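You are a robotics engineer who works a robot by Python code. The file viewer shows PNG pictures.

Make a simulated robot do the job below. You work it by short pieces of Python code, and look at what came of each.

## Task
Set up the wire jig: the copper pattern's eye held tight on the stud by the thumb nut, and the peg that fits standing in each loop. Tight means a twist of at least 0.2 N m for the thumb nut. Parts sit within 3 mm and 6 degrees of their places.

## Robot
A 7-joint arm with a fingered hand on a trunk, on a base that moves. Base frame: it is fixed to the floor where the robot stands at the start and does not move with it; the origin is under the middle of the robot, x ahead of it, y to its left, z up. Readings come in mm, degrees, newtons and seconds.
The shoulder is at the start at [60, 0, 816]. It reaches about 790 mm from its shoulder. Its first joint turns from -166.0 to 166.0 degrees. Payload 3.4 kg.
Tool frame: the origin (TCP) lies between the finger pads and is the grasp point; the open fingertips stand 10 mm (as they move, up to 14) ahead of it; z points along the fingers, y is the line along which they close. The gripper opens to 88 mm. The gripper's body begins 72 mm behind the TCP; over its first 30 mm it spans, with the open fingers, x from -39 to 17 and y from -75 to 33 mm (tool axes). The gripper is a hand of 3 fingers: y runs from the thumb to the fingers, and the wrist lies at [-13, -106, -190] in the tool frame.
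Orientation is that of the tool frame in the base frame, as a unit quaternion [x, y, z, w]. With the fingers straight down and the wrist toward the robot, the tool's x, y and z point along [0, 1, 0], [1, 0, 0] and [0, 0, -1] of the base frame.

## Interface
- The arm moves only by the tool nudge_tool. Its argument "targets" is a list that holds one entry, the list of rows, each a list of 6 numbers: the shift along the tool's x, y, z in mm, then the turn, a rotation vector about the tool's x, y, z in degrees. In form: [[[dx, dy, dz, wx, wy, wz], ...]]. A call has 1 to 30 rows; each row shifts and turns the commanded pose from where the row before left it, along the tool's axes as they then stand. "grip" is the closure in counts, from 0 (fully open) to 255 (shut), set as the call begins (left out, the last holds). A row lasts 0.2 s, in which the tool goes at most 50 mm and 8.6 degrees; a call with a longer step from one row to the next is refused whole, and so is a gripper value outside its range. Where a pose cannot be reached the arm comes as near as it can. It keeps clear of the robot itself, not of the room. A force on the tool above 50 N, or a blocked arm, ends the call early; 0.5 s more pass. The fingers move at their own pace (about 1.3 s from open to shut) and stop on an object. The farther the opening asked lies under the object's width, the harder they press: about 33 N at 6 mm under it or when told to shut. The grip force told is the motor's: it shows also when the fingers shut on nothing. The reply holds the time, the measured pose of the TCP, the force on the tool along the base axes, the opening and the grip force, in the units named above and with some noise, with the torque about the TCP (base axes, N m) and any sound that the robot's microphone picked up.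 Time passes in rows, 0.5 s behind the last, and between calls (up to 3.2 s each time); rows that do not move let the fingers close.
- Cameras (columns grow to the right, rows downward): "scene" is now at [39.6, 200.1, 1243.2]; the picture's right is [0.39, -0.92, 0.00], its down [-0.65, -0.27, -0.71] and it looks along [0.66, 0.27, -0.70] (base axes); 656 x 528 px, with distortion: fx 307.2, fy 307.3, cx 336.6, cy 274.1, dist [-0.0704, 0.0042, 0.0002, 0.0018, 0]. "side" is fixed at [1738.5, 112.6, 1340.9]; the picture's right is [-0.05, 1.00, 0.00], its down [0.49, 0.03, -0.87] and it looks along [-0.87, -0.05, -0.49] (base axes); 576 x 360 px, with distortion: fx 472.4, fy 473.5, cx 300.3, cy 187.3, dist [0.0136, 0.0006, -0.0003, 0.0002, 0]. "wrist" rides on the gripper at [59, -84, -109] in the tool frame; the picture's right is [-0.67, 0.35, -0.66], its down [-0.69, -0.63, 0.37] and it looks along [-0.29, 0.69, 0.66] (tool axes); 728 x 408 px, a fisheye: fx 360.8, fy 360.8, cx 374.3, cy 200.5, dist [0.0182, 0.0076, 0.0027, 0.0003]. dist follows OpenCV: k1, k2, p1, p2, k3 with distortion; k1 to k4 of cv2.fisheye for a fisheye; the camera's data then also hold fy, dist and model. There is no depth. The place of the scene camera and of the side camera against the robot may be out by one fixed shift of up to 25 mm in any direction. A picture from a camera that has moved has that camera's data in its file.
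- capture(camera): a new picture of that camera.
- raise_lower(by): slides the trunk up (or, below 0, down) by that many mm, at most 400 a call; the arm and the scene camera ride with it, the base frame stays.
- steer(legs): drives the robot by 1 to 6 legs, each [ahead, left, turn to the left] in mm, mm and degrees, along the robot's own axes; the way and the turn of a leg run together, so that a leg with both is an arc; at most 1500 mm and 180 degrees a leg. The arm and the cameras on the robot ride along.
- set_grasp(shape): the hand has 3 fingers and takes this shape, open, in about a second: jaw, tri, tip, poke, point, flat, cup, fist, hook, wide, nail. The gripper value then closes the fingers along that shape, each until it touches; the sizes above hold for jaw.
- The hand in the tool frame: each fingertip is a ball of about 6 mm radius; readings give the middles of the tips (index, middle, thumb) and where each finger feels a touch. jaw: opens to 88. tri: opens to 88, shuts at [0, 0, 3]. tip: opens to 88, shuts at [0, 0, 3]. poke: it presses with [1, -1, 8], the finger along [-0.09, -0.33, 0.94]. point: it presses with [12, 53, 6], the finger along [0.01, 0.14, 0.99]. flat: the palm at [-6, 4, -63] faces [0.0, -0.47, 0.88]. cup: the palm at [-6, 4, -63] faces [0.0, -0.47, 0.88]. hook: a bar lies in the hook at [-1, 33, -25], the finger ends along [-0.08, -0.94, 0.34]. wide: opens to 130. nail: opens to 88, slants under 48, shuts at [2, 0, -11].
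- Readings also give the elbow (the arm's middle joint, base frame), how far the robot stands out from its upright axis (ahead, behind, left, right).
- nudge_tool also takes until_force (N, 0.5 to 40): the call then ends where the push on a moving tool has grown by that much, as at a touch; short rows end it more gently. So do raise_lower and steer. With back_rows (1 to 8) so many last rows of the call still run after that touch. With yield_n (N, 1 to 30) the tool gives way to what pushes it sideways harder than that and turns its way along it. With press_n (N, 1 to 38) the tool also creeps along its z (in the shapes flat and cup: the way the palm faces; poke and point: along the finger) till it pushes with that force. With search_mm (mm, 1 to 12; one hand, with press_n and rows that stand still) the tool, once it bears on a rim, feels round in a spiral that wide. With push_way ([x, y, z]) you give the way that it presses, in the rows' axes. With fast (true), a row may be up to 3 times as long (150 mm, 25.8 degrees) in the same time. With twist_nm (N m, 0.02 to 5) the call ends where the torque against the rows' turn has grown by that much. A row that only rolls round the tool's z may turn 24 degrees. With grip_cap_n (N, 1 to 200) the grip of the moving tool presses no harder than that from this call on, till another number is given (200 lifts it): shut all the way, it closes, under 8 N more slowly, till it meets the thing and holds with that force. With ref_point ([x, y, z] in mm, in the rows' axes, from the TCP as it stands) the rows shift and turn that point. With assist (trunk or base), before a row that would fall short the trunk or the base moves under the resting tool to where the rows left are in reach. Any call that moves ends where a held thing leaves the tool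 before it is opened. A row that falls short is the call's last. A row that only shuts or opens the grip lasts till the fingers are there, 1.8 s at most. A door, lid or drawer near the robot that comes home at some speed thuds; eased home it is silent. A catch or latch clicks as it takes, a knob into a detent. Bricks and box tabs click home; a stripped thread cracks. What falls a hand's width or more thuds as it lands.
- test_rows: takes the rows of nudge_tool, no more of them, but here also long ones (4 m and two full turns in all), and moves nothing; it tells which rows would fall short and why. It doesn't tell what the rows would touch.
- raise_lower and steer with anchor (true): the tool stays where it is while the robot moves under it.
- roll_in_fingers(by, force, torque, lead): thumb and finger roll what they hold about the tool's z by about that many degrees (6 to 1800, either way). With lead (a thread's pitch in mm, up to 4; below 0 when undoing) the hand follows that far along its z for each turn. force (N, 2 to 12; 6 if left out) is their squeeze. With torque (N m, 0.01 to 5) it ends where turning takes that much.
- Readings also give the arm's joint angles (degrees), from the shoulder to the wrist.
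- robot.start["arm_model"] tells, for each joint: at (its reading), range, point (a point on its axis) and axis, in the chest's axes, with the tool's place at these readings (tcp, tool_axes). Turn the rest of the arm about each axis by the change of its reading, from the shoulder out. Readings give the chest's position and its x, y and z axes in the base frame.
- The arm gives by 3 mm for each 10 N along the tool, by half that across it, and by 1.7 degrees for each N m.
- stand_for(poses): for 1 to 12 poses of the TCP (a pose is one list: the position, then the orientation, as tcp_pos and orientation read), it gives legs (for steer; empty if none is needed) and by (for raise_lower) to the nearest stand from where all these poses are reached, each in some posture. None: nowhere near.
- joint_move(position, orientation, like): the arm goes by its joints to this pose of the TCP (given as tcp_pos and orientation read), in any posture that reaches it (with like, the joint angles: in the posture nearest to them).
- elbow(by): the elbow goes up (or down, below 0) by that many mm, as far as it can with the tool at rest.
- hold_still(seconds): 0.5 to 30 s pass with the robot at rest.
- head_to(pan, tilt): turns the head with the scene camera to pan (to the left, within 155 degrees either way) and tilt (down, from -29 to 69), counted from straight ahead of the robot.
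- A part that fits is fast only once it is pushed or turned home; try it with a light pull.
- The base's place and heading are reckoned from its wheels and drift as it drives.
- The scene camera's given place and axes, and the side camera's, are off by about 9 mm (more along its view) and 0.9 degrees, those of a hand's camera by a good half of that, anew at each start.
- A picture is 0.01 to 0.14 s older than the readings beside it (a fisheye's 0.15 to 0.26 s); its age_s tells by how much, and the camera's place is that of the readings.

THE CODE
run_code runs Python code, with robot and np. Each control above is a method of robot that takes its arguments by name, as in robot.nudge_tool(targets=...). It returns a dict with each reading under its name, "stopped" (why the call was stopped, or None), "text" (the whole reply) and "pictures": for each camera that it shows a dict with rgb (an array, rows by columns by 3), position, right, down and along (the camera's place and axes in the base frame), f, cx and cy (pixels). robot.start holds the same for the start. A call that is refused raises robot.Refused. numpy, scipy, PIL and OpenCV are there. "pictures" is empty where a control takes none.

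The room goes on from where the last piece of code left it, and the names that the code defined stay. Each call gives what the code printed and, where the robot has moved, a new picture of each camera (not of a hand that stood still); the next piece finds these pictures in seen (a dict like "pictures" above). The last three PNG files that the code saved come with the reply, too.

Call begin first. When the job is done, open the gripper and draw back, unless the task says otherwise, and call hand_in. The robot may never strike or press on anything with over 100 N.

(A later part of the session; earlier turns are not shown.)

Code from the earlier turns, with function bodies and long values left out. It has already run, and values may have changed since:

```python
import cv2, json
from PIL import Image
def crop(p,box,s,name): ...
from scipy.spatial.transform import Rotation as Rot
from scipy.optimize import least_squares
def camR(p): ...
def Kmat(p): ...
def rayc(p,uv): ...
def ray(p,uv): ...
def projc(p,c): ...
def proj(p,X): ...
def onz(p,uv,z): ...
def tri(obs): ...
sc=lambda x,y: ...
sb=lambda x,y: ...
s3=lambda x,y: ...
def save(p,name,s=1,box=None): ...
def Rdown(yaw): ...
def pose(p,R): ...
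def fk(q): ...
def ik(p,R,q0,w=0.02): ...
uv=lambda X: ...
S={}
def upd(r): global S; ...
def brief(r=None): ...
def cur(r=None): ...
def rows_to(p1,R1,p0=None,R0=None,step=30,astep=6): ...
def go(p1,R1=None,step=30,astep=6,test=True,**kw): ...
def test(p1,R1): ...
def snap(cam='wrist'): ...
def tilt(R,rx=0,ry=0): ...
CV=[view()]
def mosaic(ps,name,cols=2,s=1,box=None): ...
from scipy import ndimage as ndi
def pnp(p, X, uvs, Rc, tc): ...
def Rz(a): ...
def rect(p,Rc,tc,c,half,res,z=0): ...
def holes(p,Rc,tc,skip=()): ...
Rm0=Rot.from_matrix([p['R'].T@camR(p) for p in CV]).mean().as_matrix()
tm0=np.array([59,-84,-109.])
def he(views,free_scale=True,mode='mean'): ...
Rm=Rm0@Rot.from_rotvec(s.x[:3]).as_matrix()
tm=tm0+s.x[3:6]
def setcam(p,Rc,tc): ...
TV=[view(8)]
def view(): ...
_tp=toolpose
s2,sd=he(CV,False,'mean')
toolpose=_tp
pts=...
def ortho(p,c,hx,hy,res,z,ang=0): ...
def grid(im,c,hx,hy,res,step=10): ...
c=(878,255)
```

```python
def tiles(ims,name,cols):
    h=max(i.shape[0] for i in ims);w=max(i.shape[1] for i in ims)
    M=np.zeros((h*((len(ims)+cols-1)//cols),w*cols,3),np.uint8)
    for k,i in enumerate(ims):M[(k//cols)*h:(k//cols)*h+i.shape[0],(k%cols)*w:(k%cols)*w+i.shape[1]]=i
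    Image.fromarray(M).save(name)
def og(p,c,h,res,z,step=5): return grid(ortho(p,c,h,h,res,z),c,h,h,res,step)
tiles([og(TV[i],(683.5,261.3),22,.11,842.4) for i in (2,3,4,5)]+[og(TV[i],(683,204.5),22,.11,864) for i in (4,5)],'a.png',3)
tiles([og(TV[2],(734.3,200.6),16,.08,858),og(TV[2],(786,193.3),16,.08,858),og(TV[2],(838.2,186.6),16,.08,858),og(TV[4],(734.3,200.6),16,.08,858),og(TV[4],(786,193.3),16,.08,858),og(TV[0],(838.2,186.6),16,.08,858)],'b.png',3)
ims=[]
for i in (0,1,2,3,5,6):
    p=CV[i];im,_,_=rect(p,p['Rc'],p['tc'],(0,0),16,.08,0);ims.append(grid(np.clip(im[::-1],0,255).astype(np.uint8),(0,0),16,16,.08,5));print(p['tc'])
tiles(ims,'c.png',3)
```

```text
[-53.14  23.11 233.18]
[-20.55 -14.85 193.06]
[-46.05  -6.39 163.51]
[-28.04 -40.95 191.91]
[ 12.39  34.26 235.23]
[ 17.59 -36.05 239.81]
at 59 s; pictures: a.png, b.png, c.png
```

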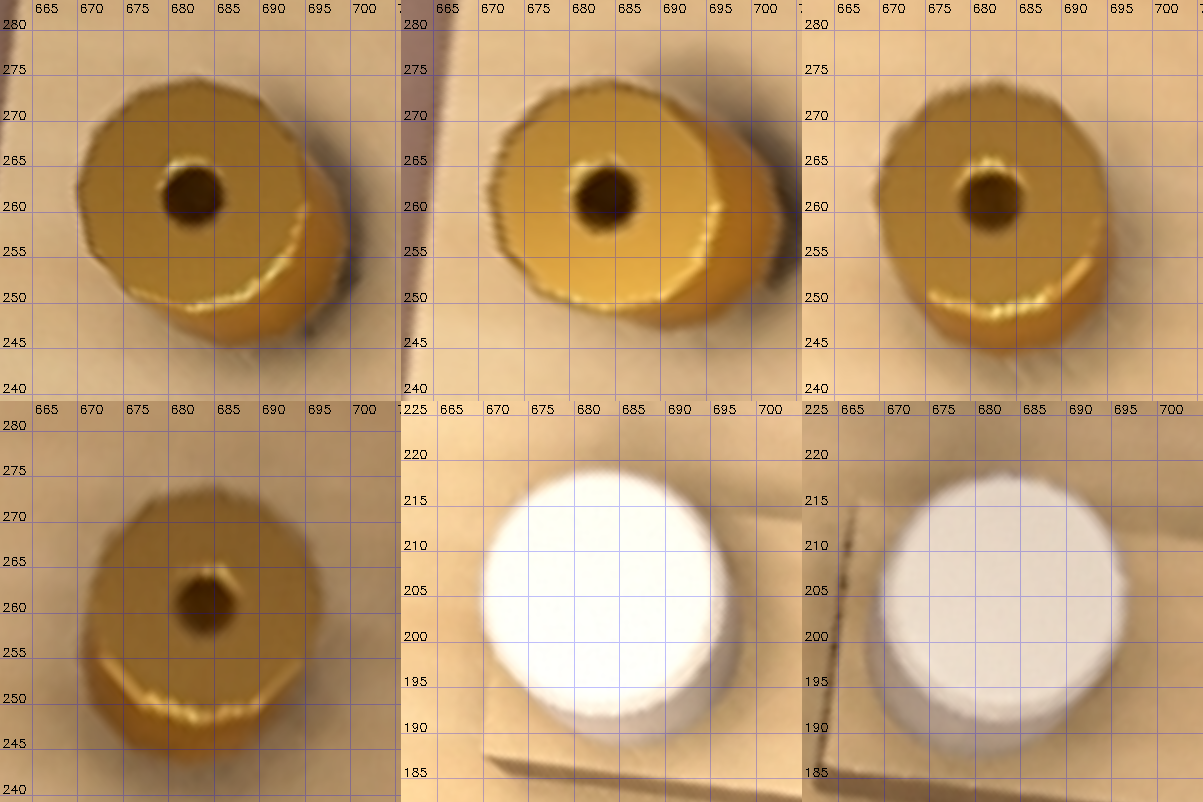

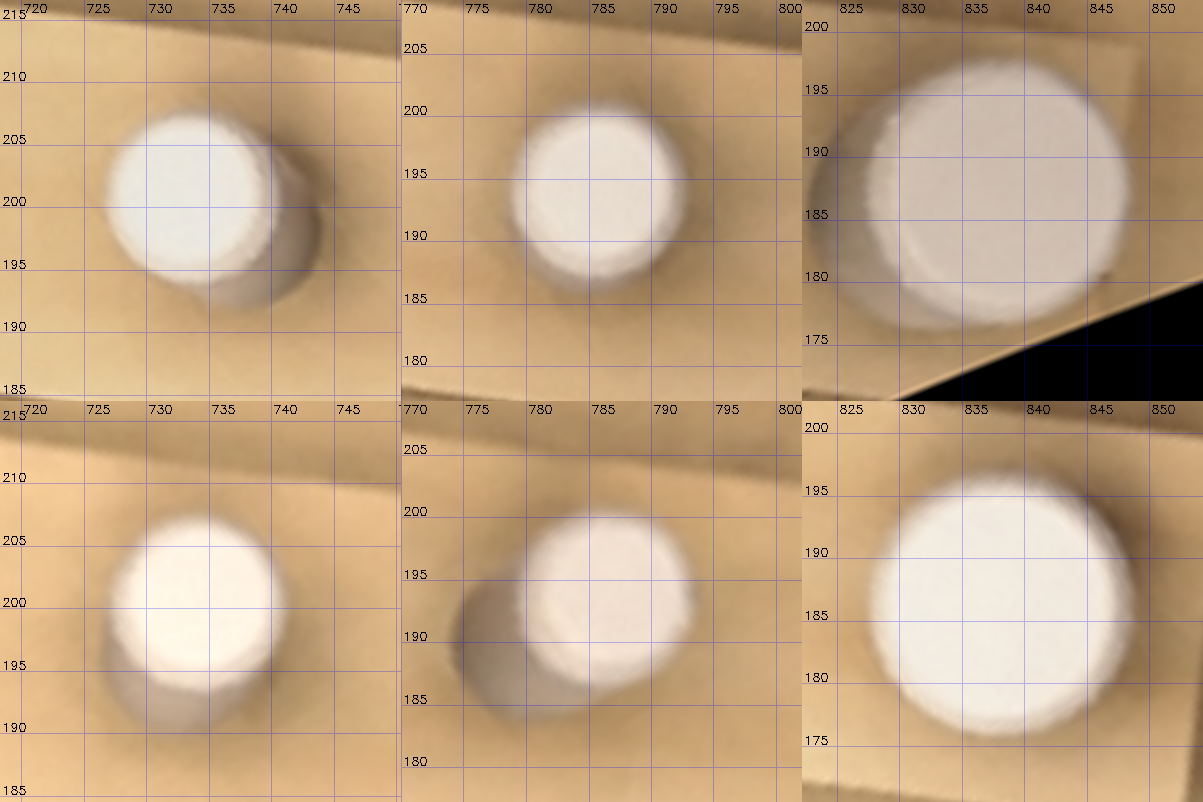

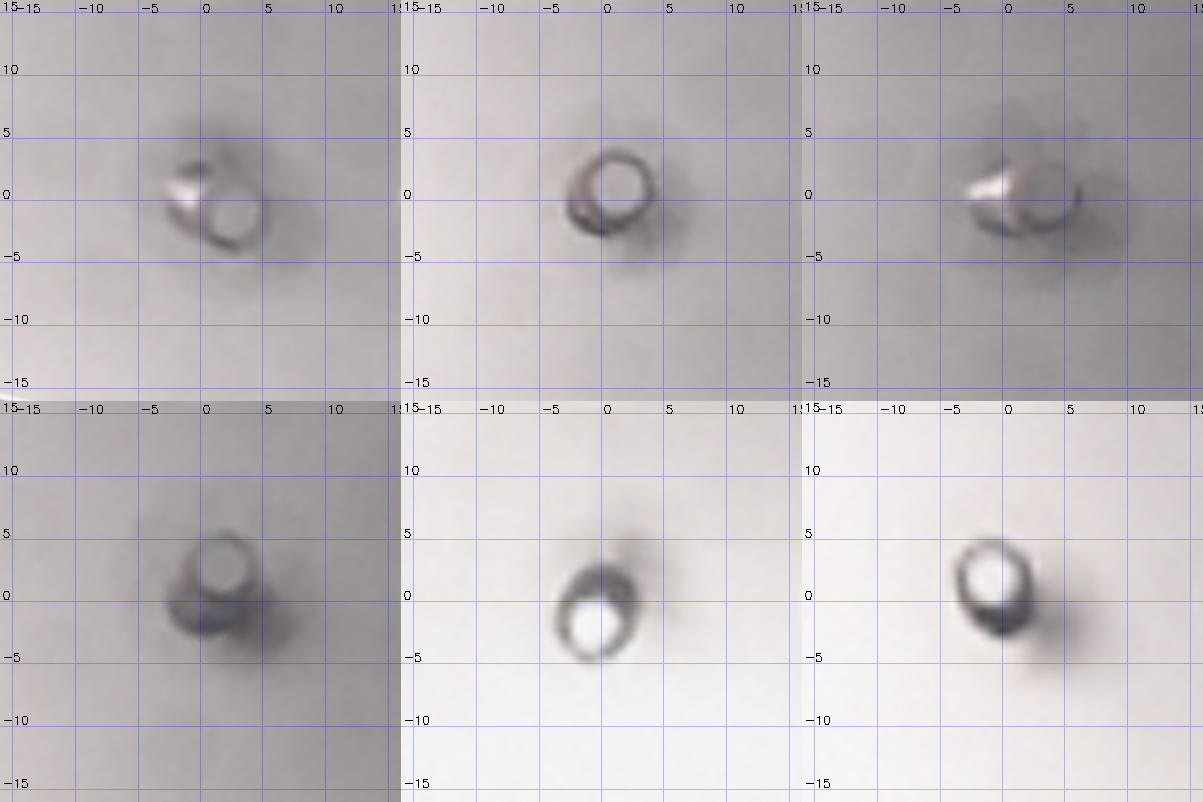

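```python
go((860,200,1000),Rdown(81))
def still(n=1): return [[0,0,0,0,0,0]]*n
def grip(g,n=1,**kw): return upd(robot.nudge_tool(targets=[still(n)],grip=int(g),**kw))
def pt(p,Xt): return projc(p,(np.atleast_2d(Xt)-tm)@Rm)
FV={}
ims=[]
for sh in ('jaw','tip','nail'):
    upd(robot.set_grasp(shape=sh))
    for g in (110,150,200,255):
        r=grip(g,3);p=snap();p['S']=r;FV[sh,g]=p
        print(sh,g,r['grip_width'],r['fingertips'])
        s=3;im=cv2.resize(np.asarray(p['rgb']).astype(np.uint8)[170:370,280:440],None,fx=s,fy=s,interpolation=cv2.INTER_CUBIC)
        for f in r['fingertips']:
            u=pt(p,f)[0];rad=6*360.8/np.linalg.norm(np.array(f)-tm)
            cv2.circle(im,(int((u[0]-280+.5)*s),int((u[1]-170+.5)*s)),int(rad*s),(255,255,0),1)
        ims.append(im)
    grip(0)
tiles(ims[:4],'a.png',4);tiles(ims[4:8],'b.png',4);tiles(ims[8:],'c.png',4)
```

```text
jaw 110 52.1 [[5.5, 29.9, 4.0], [-9.0, 30.6, 3.3], [-0.2, -30.7, 3.4]]
jaw 150 36.3 [[5.4, 24.1, 3.5], [-9.7, 24.6, 2.9], [0.0, -24.6, 2.0]]
jaw 200 17.1 [[5.7, 14.6, 2.9], [-9.4, 15.2, 2.7], [0.8, -15.9, 3.2]]
jaw 255 0.0 [[4.8, -1.3, 1.3], [-9.0, 2.5, 3.4], [-2.2, 3.7, 0.1]]
tip 110 49.3 [[0.5, 30.8, 4.7], [-7.8, -3.1, -39.1], [0.0, -31.6, 2.0]]
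tip 150 35.0 [[0.3, 23.9, 3.4], [-7.8, -3.1, -39.1], [0.9, -24.2, 2.3]]
tip 200 18.1 [[0.2, 15.4, 3.2], [-7.1, -2.8, -39.8], [0.8, -15.5, 2.3]]
tip 255 0.0 [[5.5, -20.7, -11.3], [-7.5, -0.3, -44.8], [-3.2, 11.7, -5.3]]
nail 110 49.8 [[0.3, 30.1, -9.9], [-7.9, -3.1, -38.8], [0.3, -30.9, -10.2]]
nail 150 36.6 [[1.0, 23.8, -9.3], [-8.3, -3.1, -39.1], [1.5, -24.8, -11.0]]
nail 200 18.9 [[2.1, 14.8, -9.9], [-8.0, -3.6, -38.7], [2.3, -16.2, -10.4]]
nail 255 0.0 [[3.5, 1.5, -10.9], [-7.4, -3.4, -44.1], [1.9, -4.4, -11.5]]
at 91 s; pictures: scene, wrist, side, a.png, b.png, c.png
```

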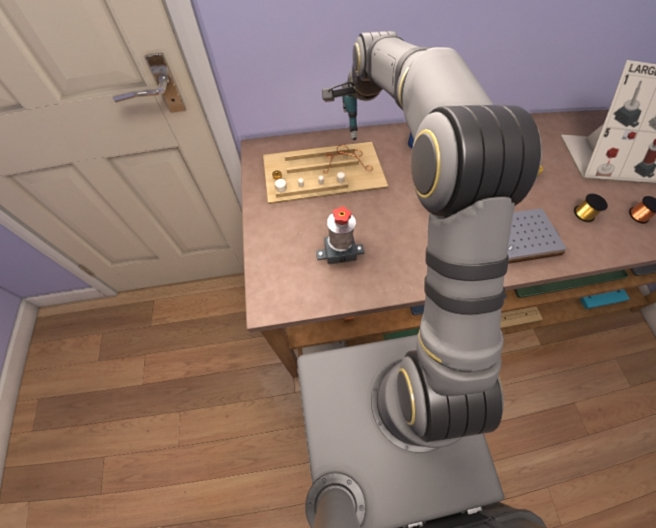

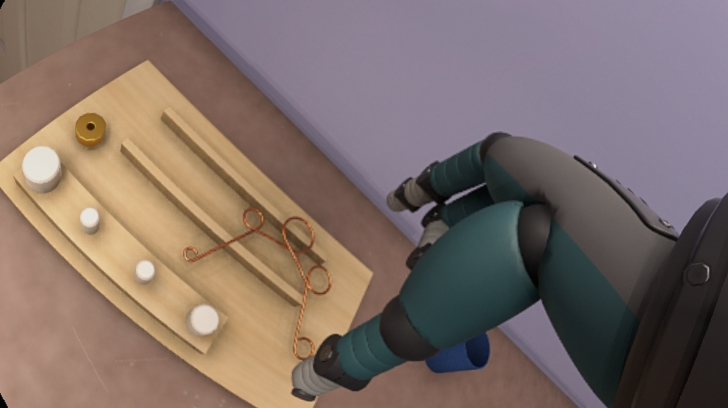

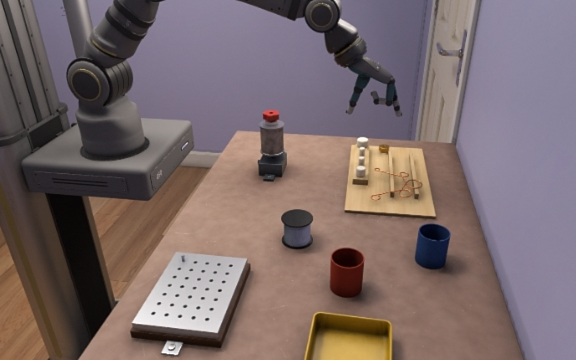

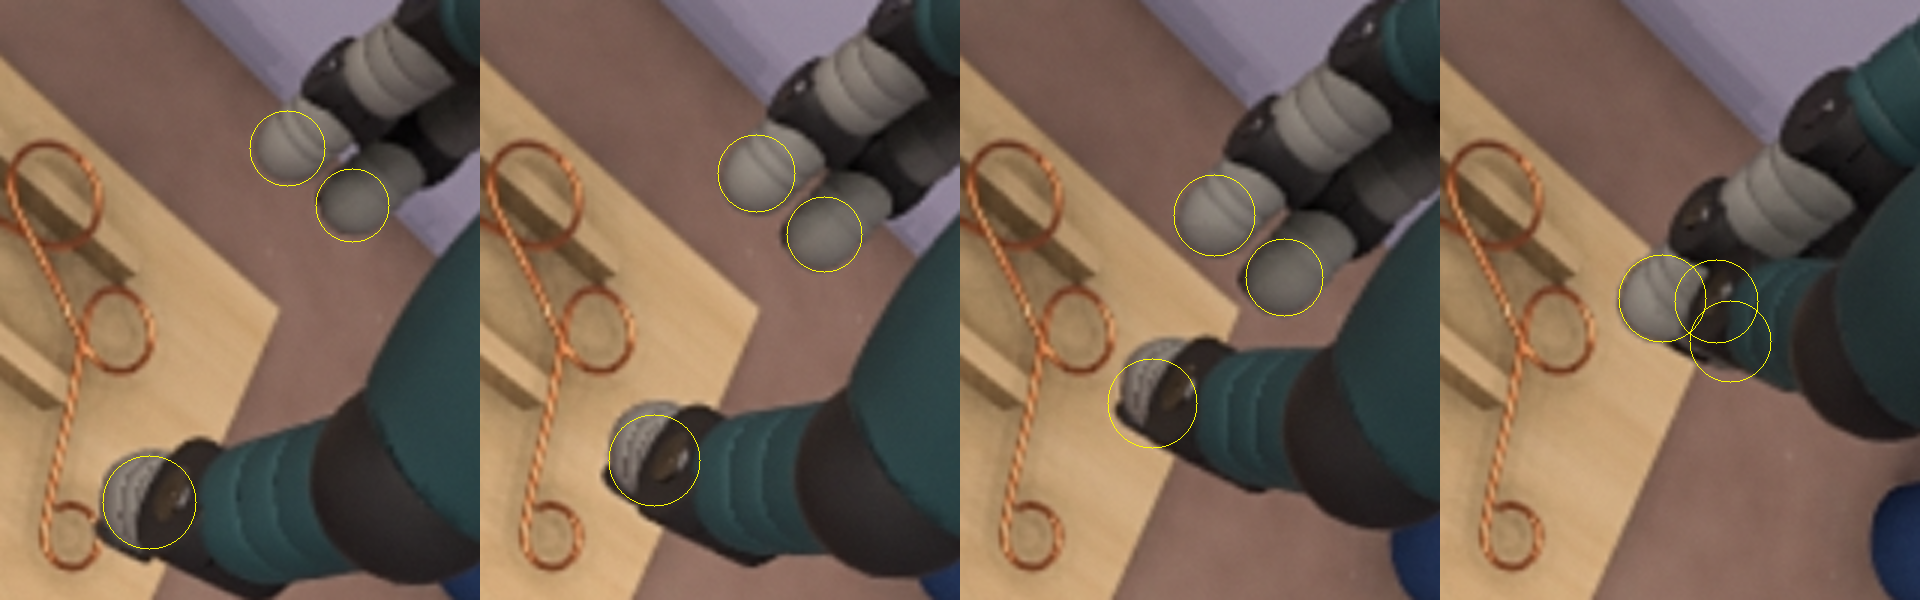

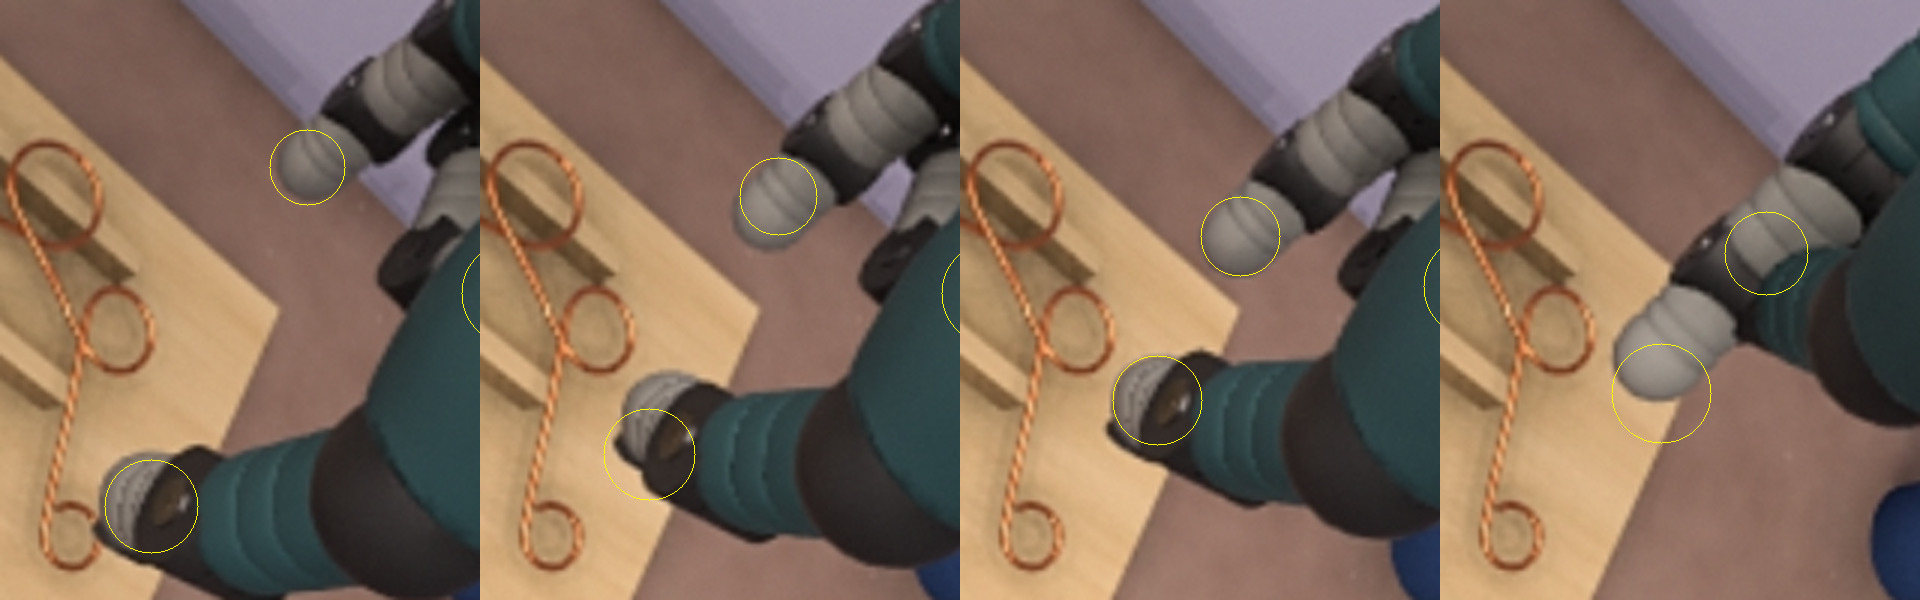

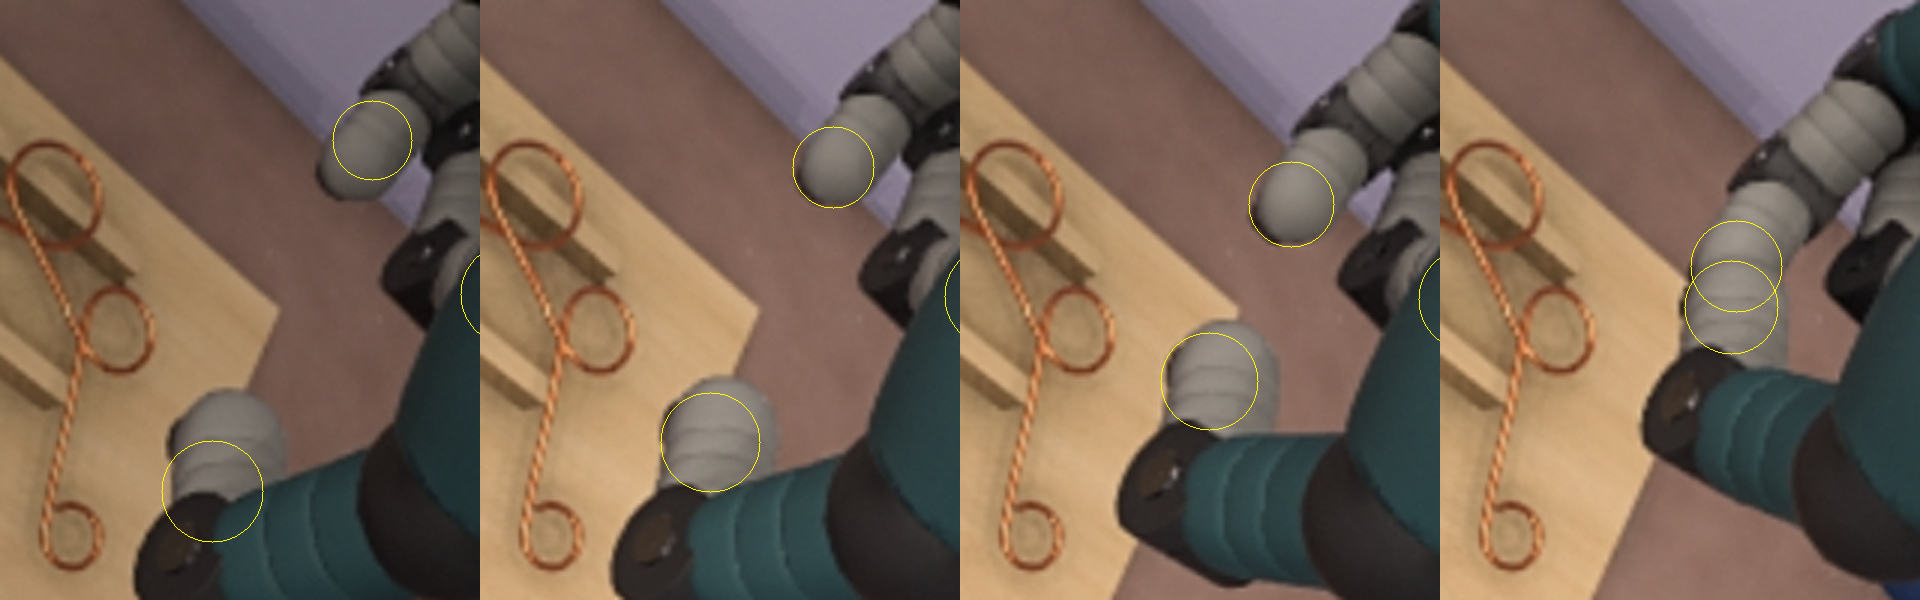

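```python
PC=np.array([[0,0],[20,60],[60,80],[100,60],[120,0.]]);PRAD=np.array([4.9,8.8,15.9,12.3,8.8])
def wire(PC=PC,PR=PRAD,ds=2.,ns=None):
    nang=[]
    for k in range(4):
        d=PC[k+1]-PC[k];D=np.linalg.norm(d);nang.append(np.arctan2(d[1],d[0])-np.arccos((PR[k]-PR[k+1])/D))
    X=[];T=[];I=[]
    for k in range(5):
        if k==0:a1=nang[0];a0=a1-np.radians(270)
        elif k==4:a0=nang[3];a1=a0+np.radians(290)
        else:a0=nang[k-1];a1=a0+(nang[k]-a0)%(2*np.pi)
        for a in np.linspace(a0,a1,[16,24,40,32,24][k]):
            X.append(PC[k]+PR[k]*np.array([np.cos(a),np.sin(a)]));T.append([-np.sin(a),np.cos(a)]);I.append(k)
        if k<4:
            n=np.array([np.cos(nang[k]),np.sin(nang[k])]);A=PC[k]+PR[k]*n;B=PC[k+1]+PR[k+1]*n
            for t in np.linspace(0,1,22)[1:-1]:X.append(A+t*(B-A));T.append([-n[1],n[0]]);I.append(10+k)
    z=np.zeros((len(X),1));return np.c_[X,z],np.c_[T,z],np.array(I)
WX,WT,WI=wire()
from scipy.spatial.distance import cdist
_D=cdist(WX,WX);_idx=np.arange(len(WX));WOK=np.array([not((_D[i]<4.2)&(abs(_idx-i)>5)).any() for i in _idx])
def copper(p):
    a=np.asarray(p['rgb']).astype(np.float32);return (a[...,0]-a[...,1])/(a[...,0]+a[...,1]+30)
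def ridge(p,Rw,tw,rng):
    # Rw,tw: pattern pose in the camera frame. returns indices, found pixels, pixel normals
    C=copper(p);N=np.cross(WT,[0,0,1.]);s=np.arange(-rng-3,rng+3.01,.1);out=[]
    k=np.exp(-(np.arange(-30,31)*.1)**2/(2*.8**2));k=k/k.sum()-1/61
    for i in np.where(WOK)[0]:
        pr=0
        for t in(-.7,0,.7):
            u=projc(p,(WX[i]+t*WT[i]+s[:,None]*N[i])@Rw.T+tw);pr=pr+ndi.map_coordinates(C,[u[:,1],u[:,0]],order=1,cval=0)/3
        if u.min()<2 or u[:,0].max()>725 or u[:,1].max()>405:continue
        c=np.convolve(pr,k,'valid');j=c.argmax()
        if c[j]<0.018 or j in(0,len(c)-1) or pr[j+30]<0.1:continue
        x=WX[i]+s[j+30]*N[i];u=projc(p,np.array([x,x+.1*WT[i]])@Rw.T+tw);d=u[1]-u[0];d/=np.linalg.norm(d)
        out.append((i,*u[0],-d[1],d[0]))
    o=np.array(out);return o[:,0].astype(int),o[:,1:3],o[:,3:5]
def fitpat(p,R,t,Rc=None,tc=None,dof=(1,1,1,1,1,1),rngs=(3,2,1.2,1)):
    # R,t: pattern pose in the frame in which the camera has pose Rc,tc
    if Rc is None:Rc,tc=camR(p),p['position']
    dof=np.array(dof,bool);c0=np.array([60,40,0.])
    for rng in rngs:
        i,u,n=ridge(p,Rc.T@R,Rc.T@(t-tc),rng)
        def ps(y):
            x=np.zeros(6);x[dof]=y;R2=Rot.from_rotvec(x[3:]/100).as_matrix()@R;return R2,t+R@c0-R2@c0+x[:3]
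        def f(y):
            R2,t2=ps(y);return ((projc(p,(WX[i]@R2.T+t2-tc)@Rc)-u)*n).sum(1)
        s=least_squares(f,np.zeros(dof.sum()),loss='cauchy',f_scale=.4);R,t=ps(s.x)
    return R,t,dict(n=len(i),med=float(np.median(abs(s.fun)).round(2)),i=i,e=s.fun,u=u,nn=n)
eul=lambda R:Rot.from_matrix(R).as_euler('xyz',degrees=True)
for k in (0,1,3):
    R,t,inf=fitpat(TV[k],Rz(-9.3),np.array([808.5,227.5,842]));print(t,eul(R),R@[60,80,0]+t,inf['n'],inf['med'],[round(float(np.median(inf['e'][WI[inf['i']]==j])),2) for j in range(5) if (WI[inf['i']]==j).any()])
upd(robot.set_grasp(shape='jaw'));grip(105,3)
go((879,296.7,930),Rdown(84));go((879,296.7,872),Rdown(84),step=15);p=view();brief()
R,t,inf=fitpat(p,Rz(-9.3),np.array([808.5,227.5,842]));print(t,eul(R),R@[60,80,0]+t,inf['n'],inf['med'],p['tcp'],eul(p['R']@Rdown(0).T))
def overlay(p,name,Xs=(),s=3,box=(60,120,520,408),tips=True,extra=()):
    im=cv2.resize(np.asarray(p['rgb']).astype(np.uint8)[box[1]:box[3],box[0]:box[2]],None,fx=s,fy=s,interpolation=cv2.INTER_CUBIC)
    f=lambda u:(int(round((u[0]-box[0]+.5)*s-.5)),int(round((u[1]-box[1]+.5)*s-.5)))
    for X in Xs:
        for u in proj(p,X):cv2.circle(im,f(u),1,(0,255,0),-1)
    for u in extra:cv2.circle(im,f(u),1,(255,0,255),-1)
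    if tips:
        for q in p['S']['fingertips']:cv2.circle(im,f(pt(p,q)[0]),int(s*6*360.8/np.linalg.norm(np.array(q)-tm)),(255,255,0),1)
    if name:Image.fromarray(im).save(name)
    return im
overlay(p,'a.png',[WX@R.T+t]);
```

```text
[808.97 227.03 843.1 ] [ 2.13  2.07 -8.72] [880.47 296.94 843.9 ] 174 0.26 [0.4, 0.15, 0.28, 0.0, -0.14]
[808.41 227.21 846.81] [-0.1   2.22 -8.55] [879.59 297.4  844.34] 132 0.25 [0.78, 0.2, 0.16, 0.14]
[809.07 227.87 843.14] [ 1.24  2.29 -8.54] [880.31 298.05 842.48] 153 0.24 [0.5, 0.15, 0.15, -0.14]
stop None | tcp [877.7, 295.7, 872.7] F [-0.7, -0.5, 0.0] M [0.0, 0.0, -0.02] w 52.8 gf 0.1 q [3.3, 70.4, 5.1, 33.0, -2.8, 39.5, -3.5]
[809.27 227.77 844.73] [ 0.6   1.65 -8.77] [880.76 297.68 843.84] 121 0.28 [878.49 296.49 872.91] [-0.07 -0.22 83.89]
at 96 s; pictures: scene, wrist, side, a.png
```

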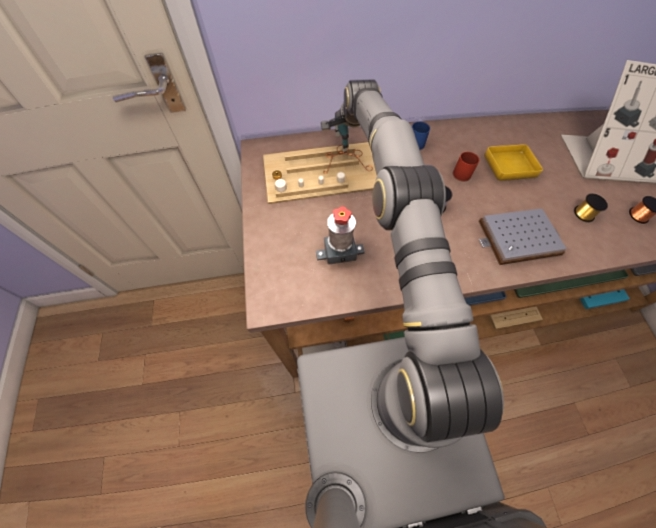

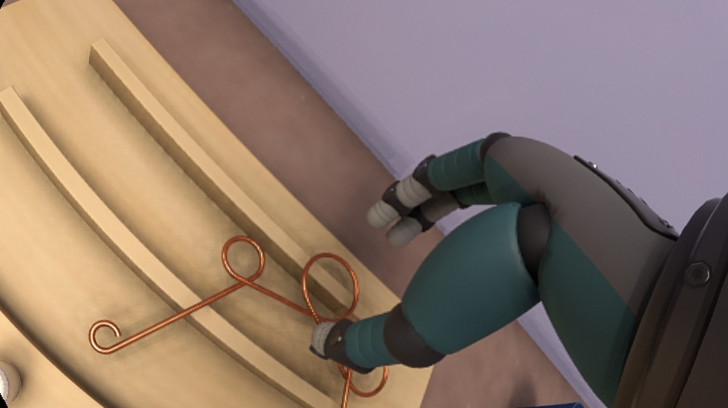

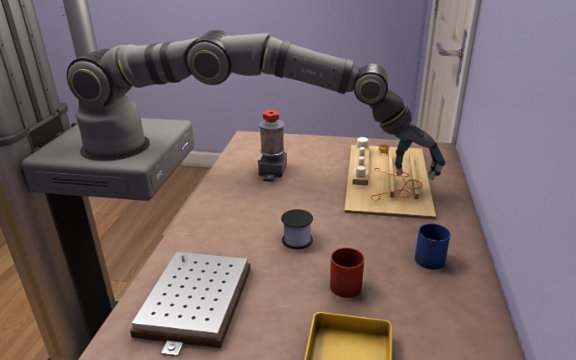

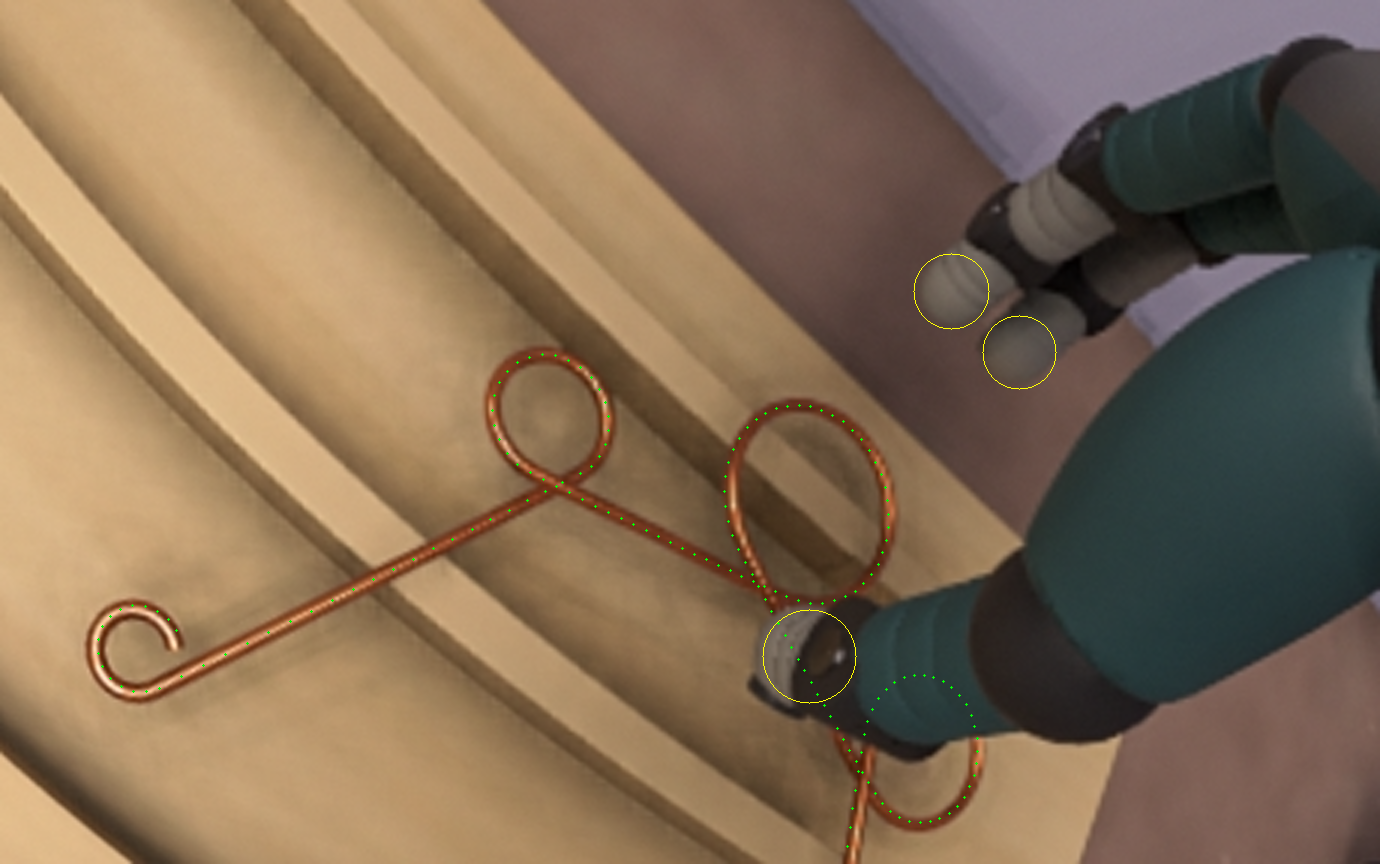

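```python
CLIP=[0.11,0.19]
def ridge(p,Rw,tw,rng):
    C=np.clip((copper(p)-CLIP[0])/(CLIP[1]-CLIP[0]),0,1);N=np.cross(WT,[0,0,1.]);s=np.arange(-rng-3,rng+3.01,.1);out=[]
    xs=np.arange(-30,31)*.1;k=np.exp(-(xs/1.45)**4);k=k/k.sum();k2=(1-np.exp(-(xs/1.45)**4))*np.exp(-(xs/2.8)**6);k=k-k2/k2.sum()
    for i in np.where(WOK)[0]:
        pr=0
        for t in(-.7,0,.7):
            u=projc(p,(WX[i]+t*WT[i]+s[:,None]*N[i])@Rw.T+tw);pr=pr+ndi.map_coordinates(C,[u[:,1],u[:,0]],order=1,cval=0)/3
        if u.min()<2 or u[:,0].max()>725 or u[:,1].max()>405:continue
        c=np.convolve(pr,k,'valid');j=c.argmax()
        if c[j]<0.3 or j in(0,len(c)-1):continue
        x=WX[i]+s[j+30]*N[i];u=projc(p,np.array([x,x+.1*WT[i]])@Rw.T+tw);d=u[1]-u[0];d/=np.linalg.norm(d)
        out.append((i,*u[0],-d[1],d[0]))
    o=np.array(out);return o[:,0].astype(int),o[:,1:3],o[:,3:5]
PV=[TV[0],TV[1],TV[2],TV[3],p]
obs=[]
for q in PV:
    R,t,inf=fitpat(q,Rz(-8.7),np.array([808.5,227.5,843]),dof=(1,1,1,0,0,1));obs.append((R,t,inf));print(t,eul(R),R@[60,80,0]+t,inf['n'],inf['med'],[round(float(np.median(inf['e'][WI[inf['i']]==j])),2) for j in range(5) if (WI[inf['i']]==j).any()])
def f(x):
    X,_,_=wire(PC,x[:5]);o=[]
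    for k,(q,(R,t,inf)) in enumerate(zip(PV,obs)):
        y=x[5+4*k:9+4*k];o+=list(((proj(q,X[inf['i']]@(Rz(y[3])@R).T+t+y[:3])-inf['u'])*inf['nn']).sum(1))
    return np.array(o)
s=least_squares(f,np.r_[PRAD,np.zeros(20)],loss='cauchy',f_scale=.3);print(s.x[:5],np.median(abs(s.fun)));print(np.array([o[1] for o in obs])+s.x[5:].reshape(-1,4)[:,:3])
PRAD=s.x[:5].copy();WX,WT,WI=wire(PC,PRAD)
R,t,inf=fitpat(p,Rz(-8.7),np.array([808.5,227.5,843]),dof=(1,1,1,0,0,1));print(t,eul(R),R@[60,80,0]+t,inf['med'])
overlay(p,'a.png',[WX@R.T+t],extra=inf['u']);
test((879,296.7,843),Rdown(84))
```

```text
[807.77 228.55 843.09] [ 0.    0.   -9.75] [880.45 297.23 843.09] 148 0.27 [-0.67, 0.14, 0.01, 0.01, 0.26]
[808.34 227.43 844.67] [ 0.    0.   -8.69] [879.74 297.45 844.67] 120 0.33 [0.32, 0.17, 0.47, 0.18]
[807.66 227.76 843.69] [ 0.    0.   -8.71] [879.09 297.75 843.69] 109 0.29 [0.37, -0.01, 0.28, 0.63]
[808.71 228.23 842.03] [ 0.    0.   -8.79] [880.23 298.11 842.03] 148 0.31 [0.32, -0.23, 0.01, 0.45]
[809.37 227.92 843.85] [ 0.    0.   -8.68] [880.76 297.95 843.85] 106 0.28 [0.14, -0.02, 0.22, -0.06]
[ 4.71  8.81 15.67 12.18  8.65] 0.2559751666847859
[[807.73 228.54 843.32]
 [808.35 227.11 845.06]
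 [807.55 227.42 844.13]
 [808.85 227.84 842.74]
 [809.17 227.29 844.89]]
[809.15 227.29 844.92] [ 0.   0.  -8.6] [880.44 297.42 844.92] 0.26
every row is in reach
fingertips at the last pose, as now bent (base frame): [[878.0, 329.0, 838.0], [891.0, 328.0, 839.0], [876.0, 265.0, 839.0]]
at 96 s; pictures: scene, wrist, side, a.png
```

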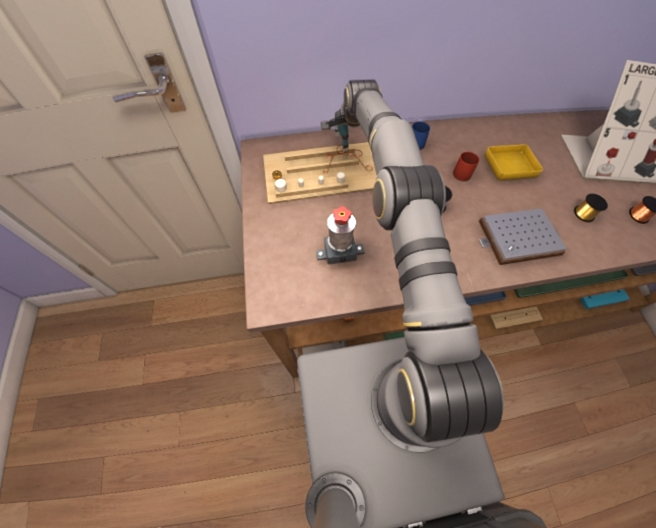

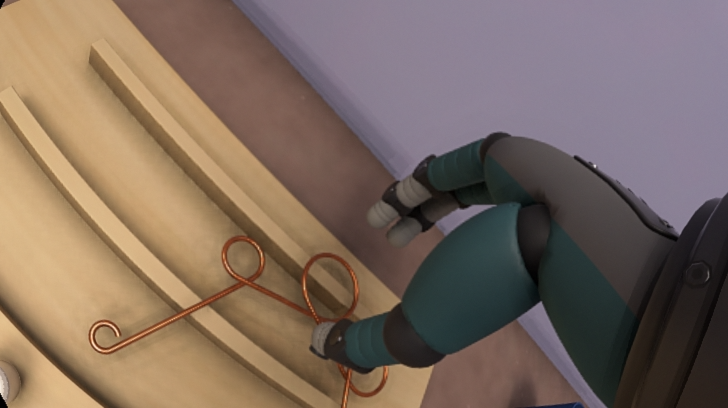

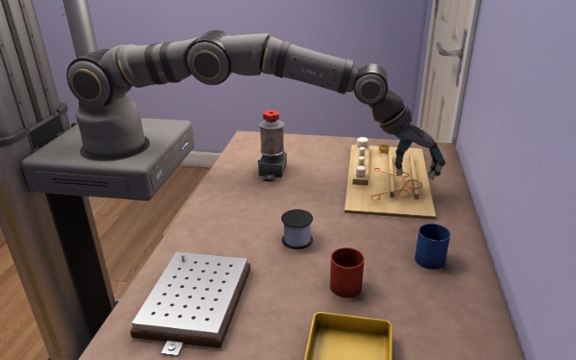

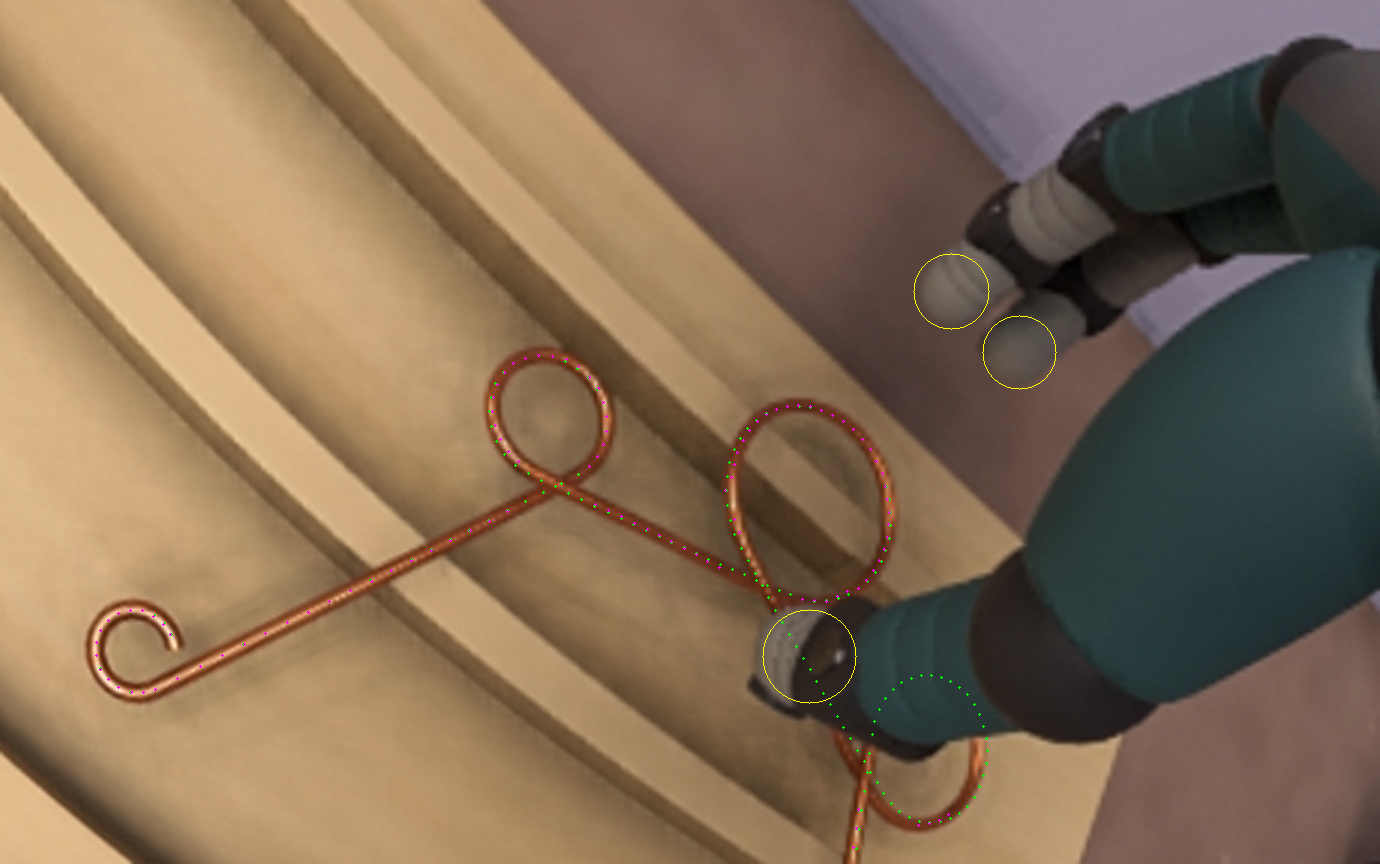

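```python
CLIP=[0.13,0.24]
def rel(d,dR=None,step=10,astep=3,**kw):
    p0,R0=cur();R1=R0 if dR is None else Rot.from_rotvec(np.radians(dR)).as_matrix()@R0
    rows=rows_to(p0+np.array(d,float),R1,step=step,astep=astep)
    r=upd(robot.nudge_tool(targets=[rows],**kw))
    if r['stopped']:print('STOPPED',r['stopped'])
    return r
rel((0.3,-0.7,-27.5),step=5,until_force=3);p=view();brief();print(S['text'])
for dof in [(1,1,1,0,0,1),(1,1,1,1,1,1)]:
    R,t,inf=fitpat(p,Rz(-8.7),np.array([808.5,227.5,843]),dof=dof);print(t,eul(R),R@[60,80,0]+t,inf['n'],inf['med'],'L2 in tool',p['R'].T@(R@[60,80,0]+t-p['tcp']))
overlay(p,'a.png',[WX@R.T+t]);
save(snap('side'),'b.png',8,(350,130,460,220))
```

```text
stop None | tcp [877.5, 293.9, 844.7] F [0.2, 0.2, 0.4] M [0.03, 0.0, 0.02] w 52.8 gf 0.0 q [3.4, 72.7, 5.1, 34.0, -2.8, 36.4, -3.7]
clock: 98.7
tcp_pos: [877.5, 293.9, 844.7]
orientation: [0.053, 0.999, 0.001, 0.0]
force: [0.2, 0.2, 0.4]
mean force: [0.26, -0.25, 0.19]
moment: [0.03, 0.0, 0.02]
grip_width: 52.8
gripper_force: 0.0
shape: jaw
fingertips: [[5.3, 32.1, 4.4], [-9.6, 31.5, 2.5], [-0.1, -31.4, 2.8]]
joint angles: [3.4, 72.7, 5.1, 34.0, -2.8, 36.4, -3.7]
elbow: [832.4, -115.3, 1089.8]
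trunk travel left (down, up): [-519.0, 71.0]
robot x, y, heading: [776.1, -428.3, 82.0]
stands out: [791.0, 270.0, 257.0, 259.0]
chest position: [774.9, -429.5, 1045.9]
chest axes: [[0.1395, 0.9902, -0.0003], [-0.9902, 0.1395, -0.0005], [-0.0005, 0.0003, 1.0]]
head pan, tilt: [-10.1, 62.0]
[808.05 226.87 844.26] [ 0.    0.   -8.53] [879.25 297.09 844.26] 107 0.32 L2 in tool [-1.12  1.86  0.74]
[807.97 226.84 844.15] [ 1.47  2.15 -8.65] [879.35 296.88 843.96] 115 0.22 L2 in tool [-1.24  1.66  1.04]
at 99 s; pictures: scene, wrist, side, a.png, b.png
```

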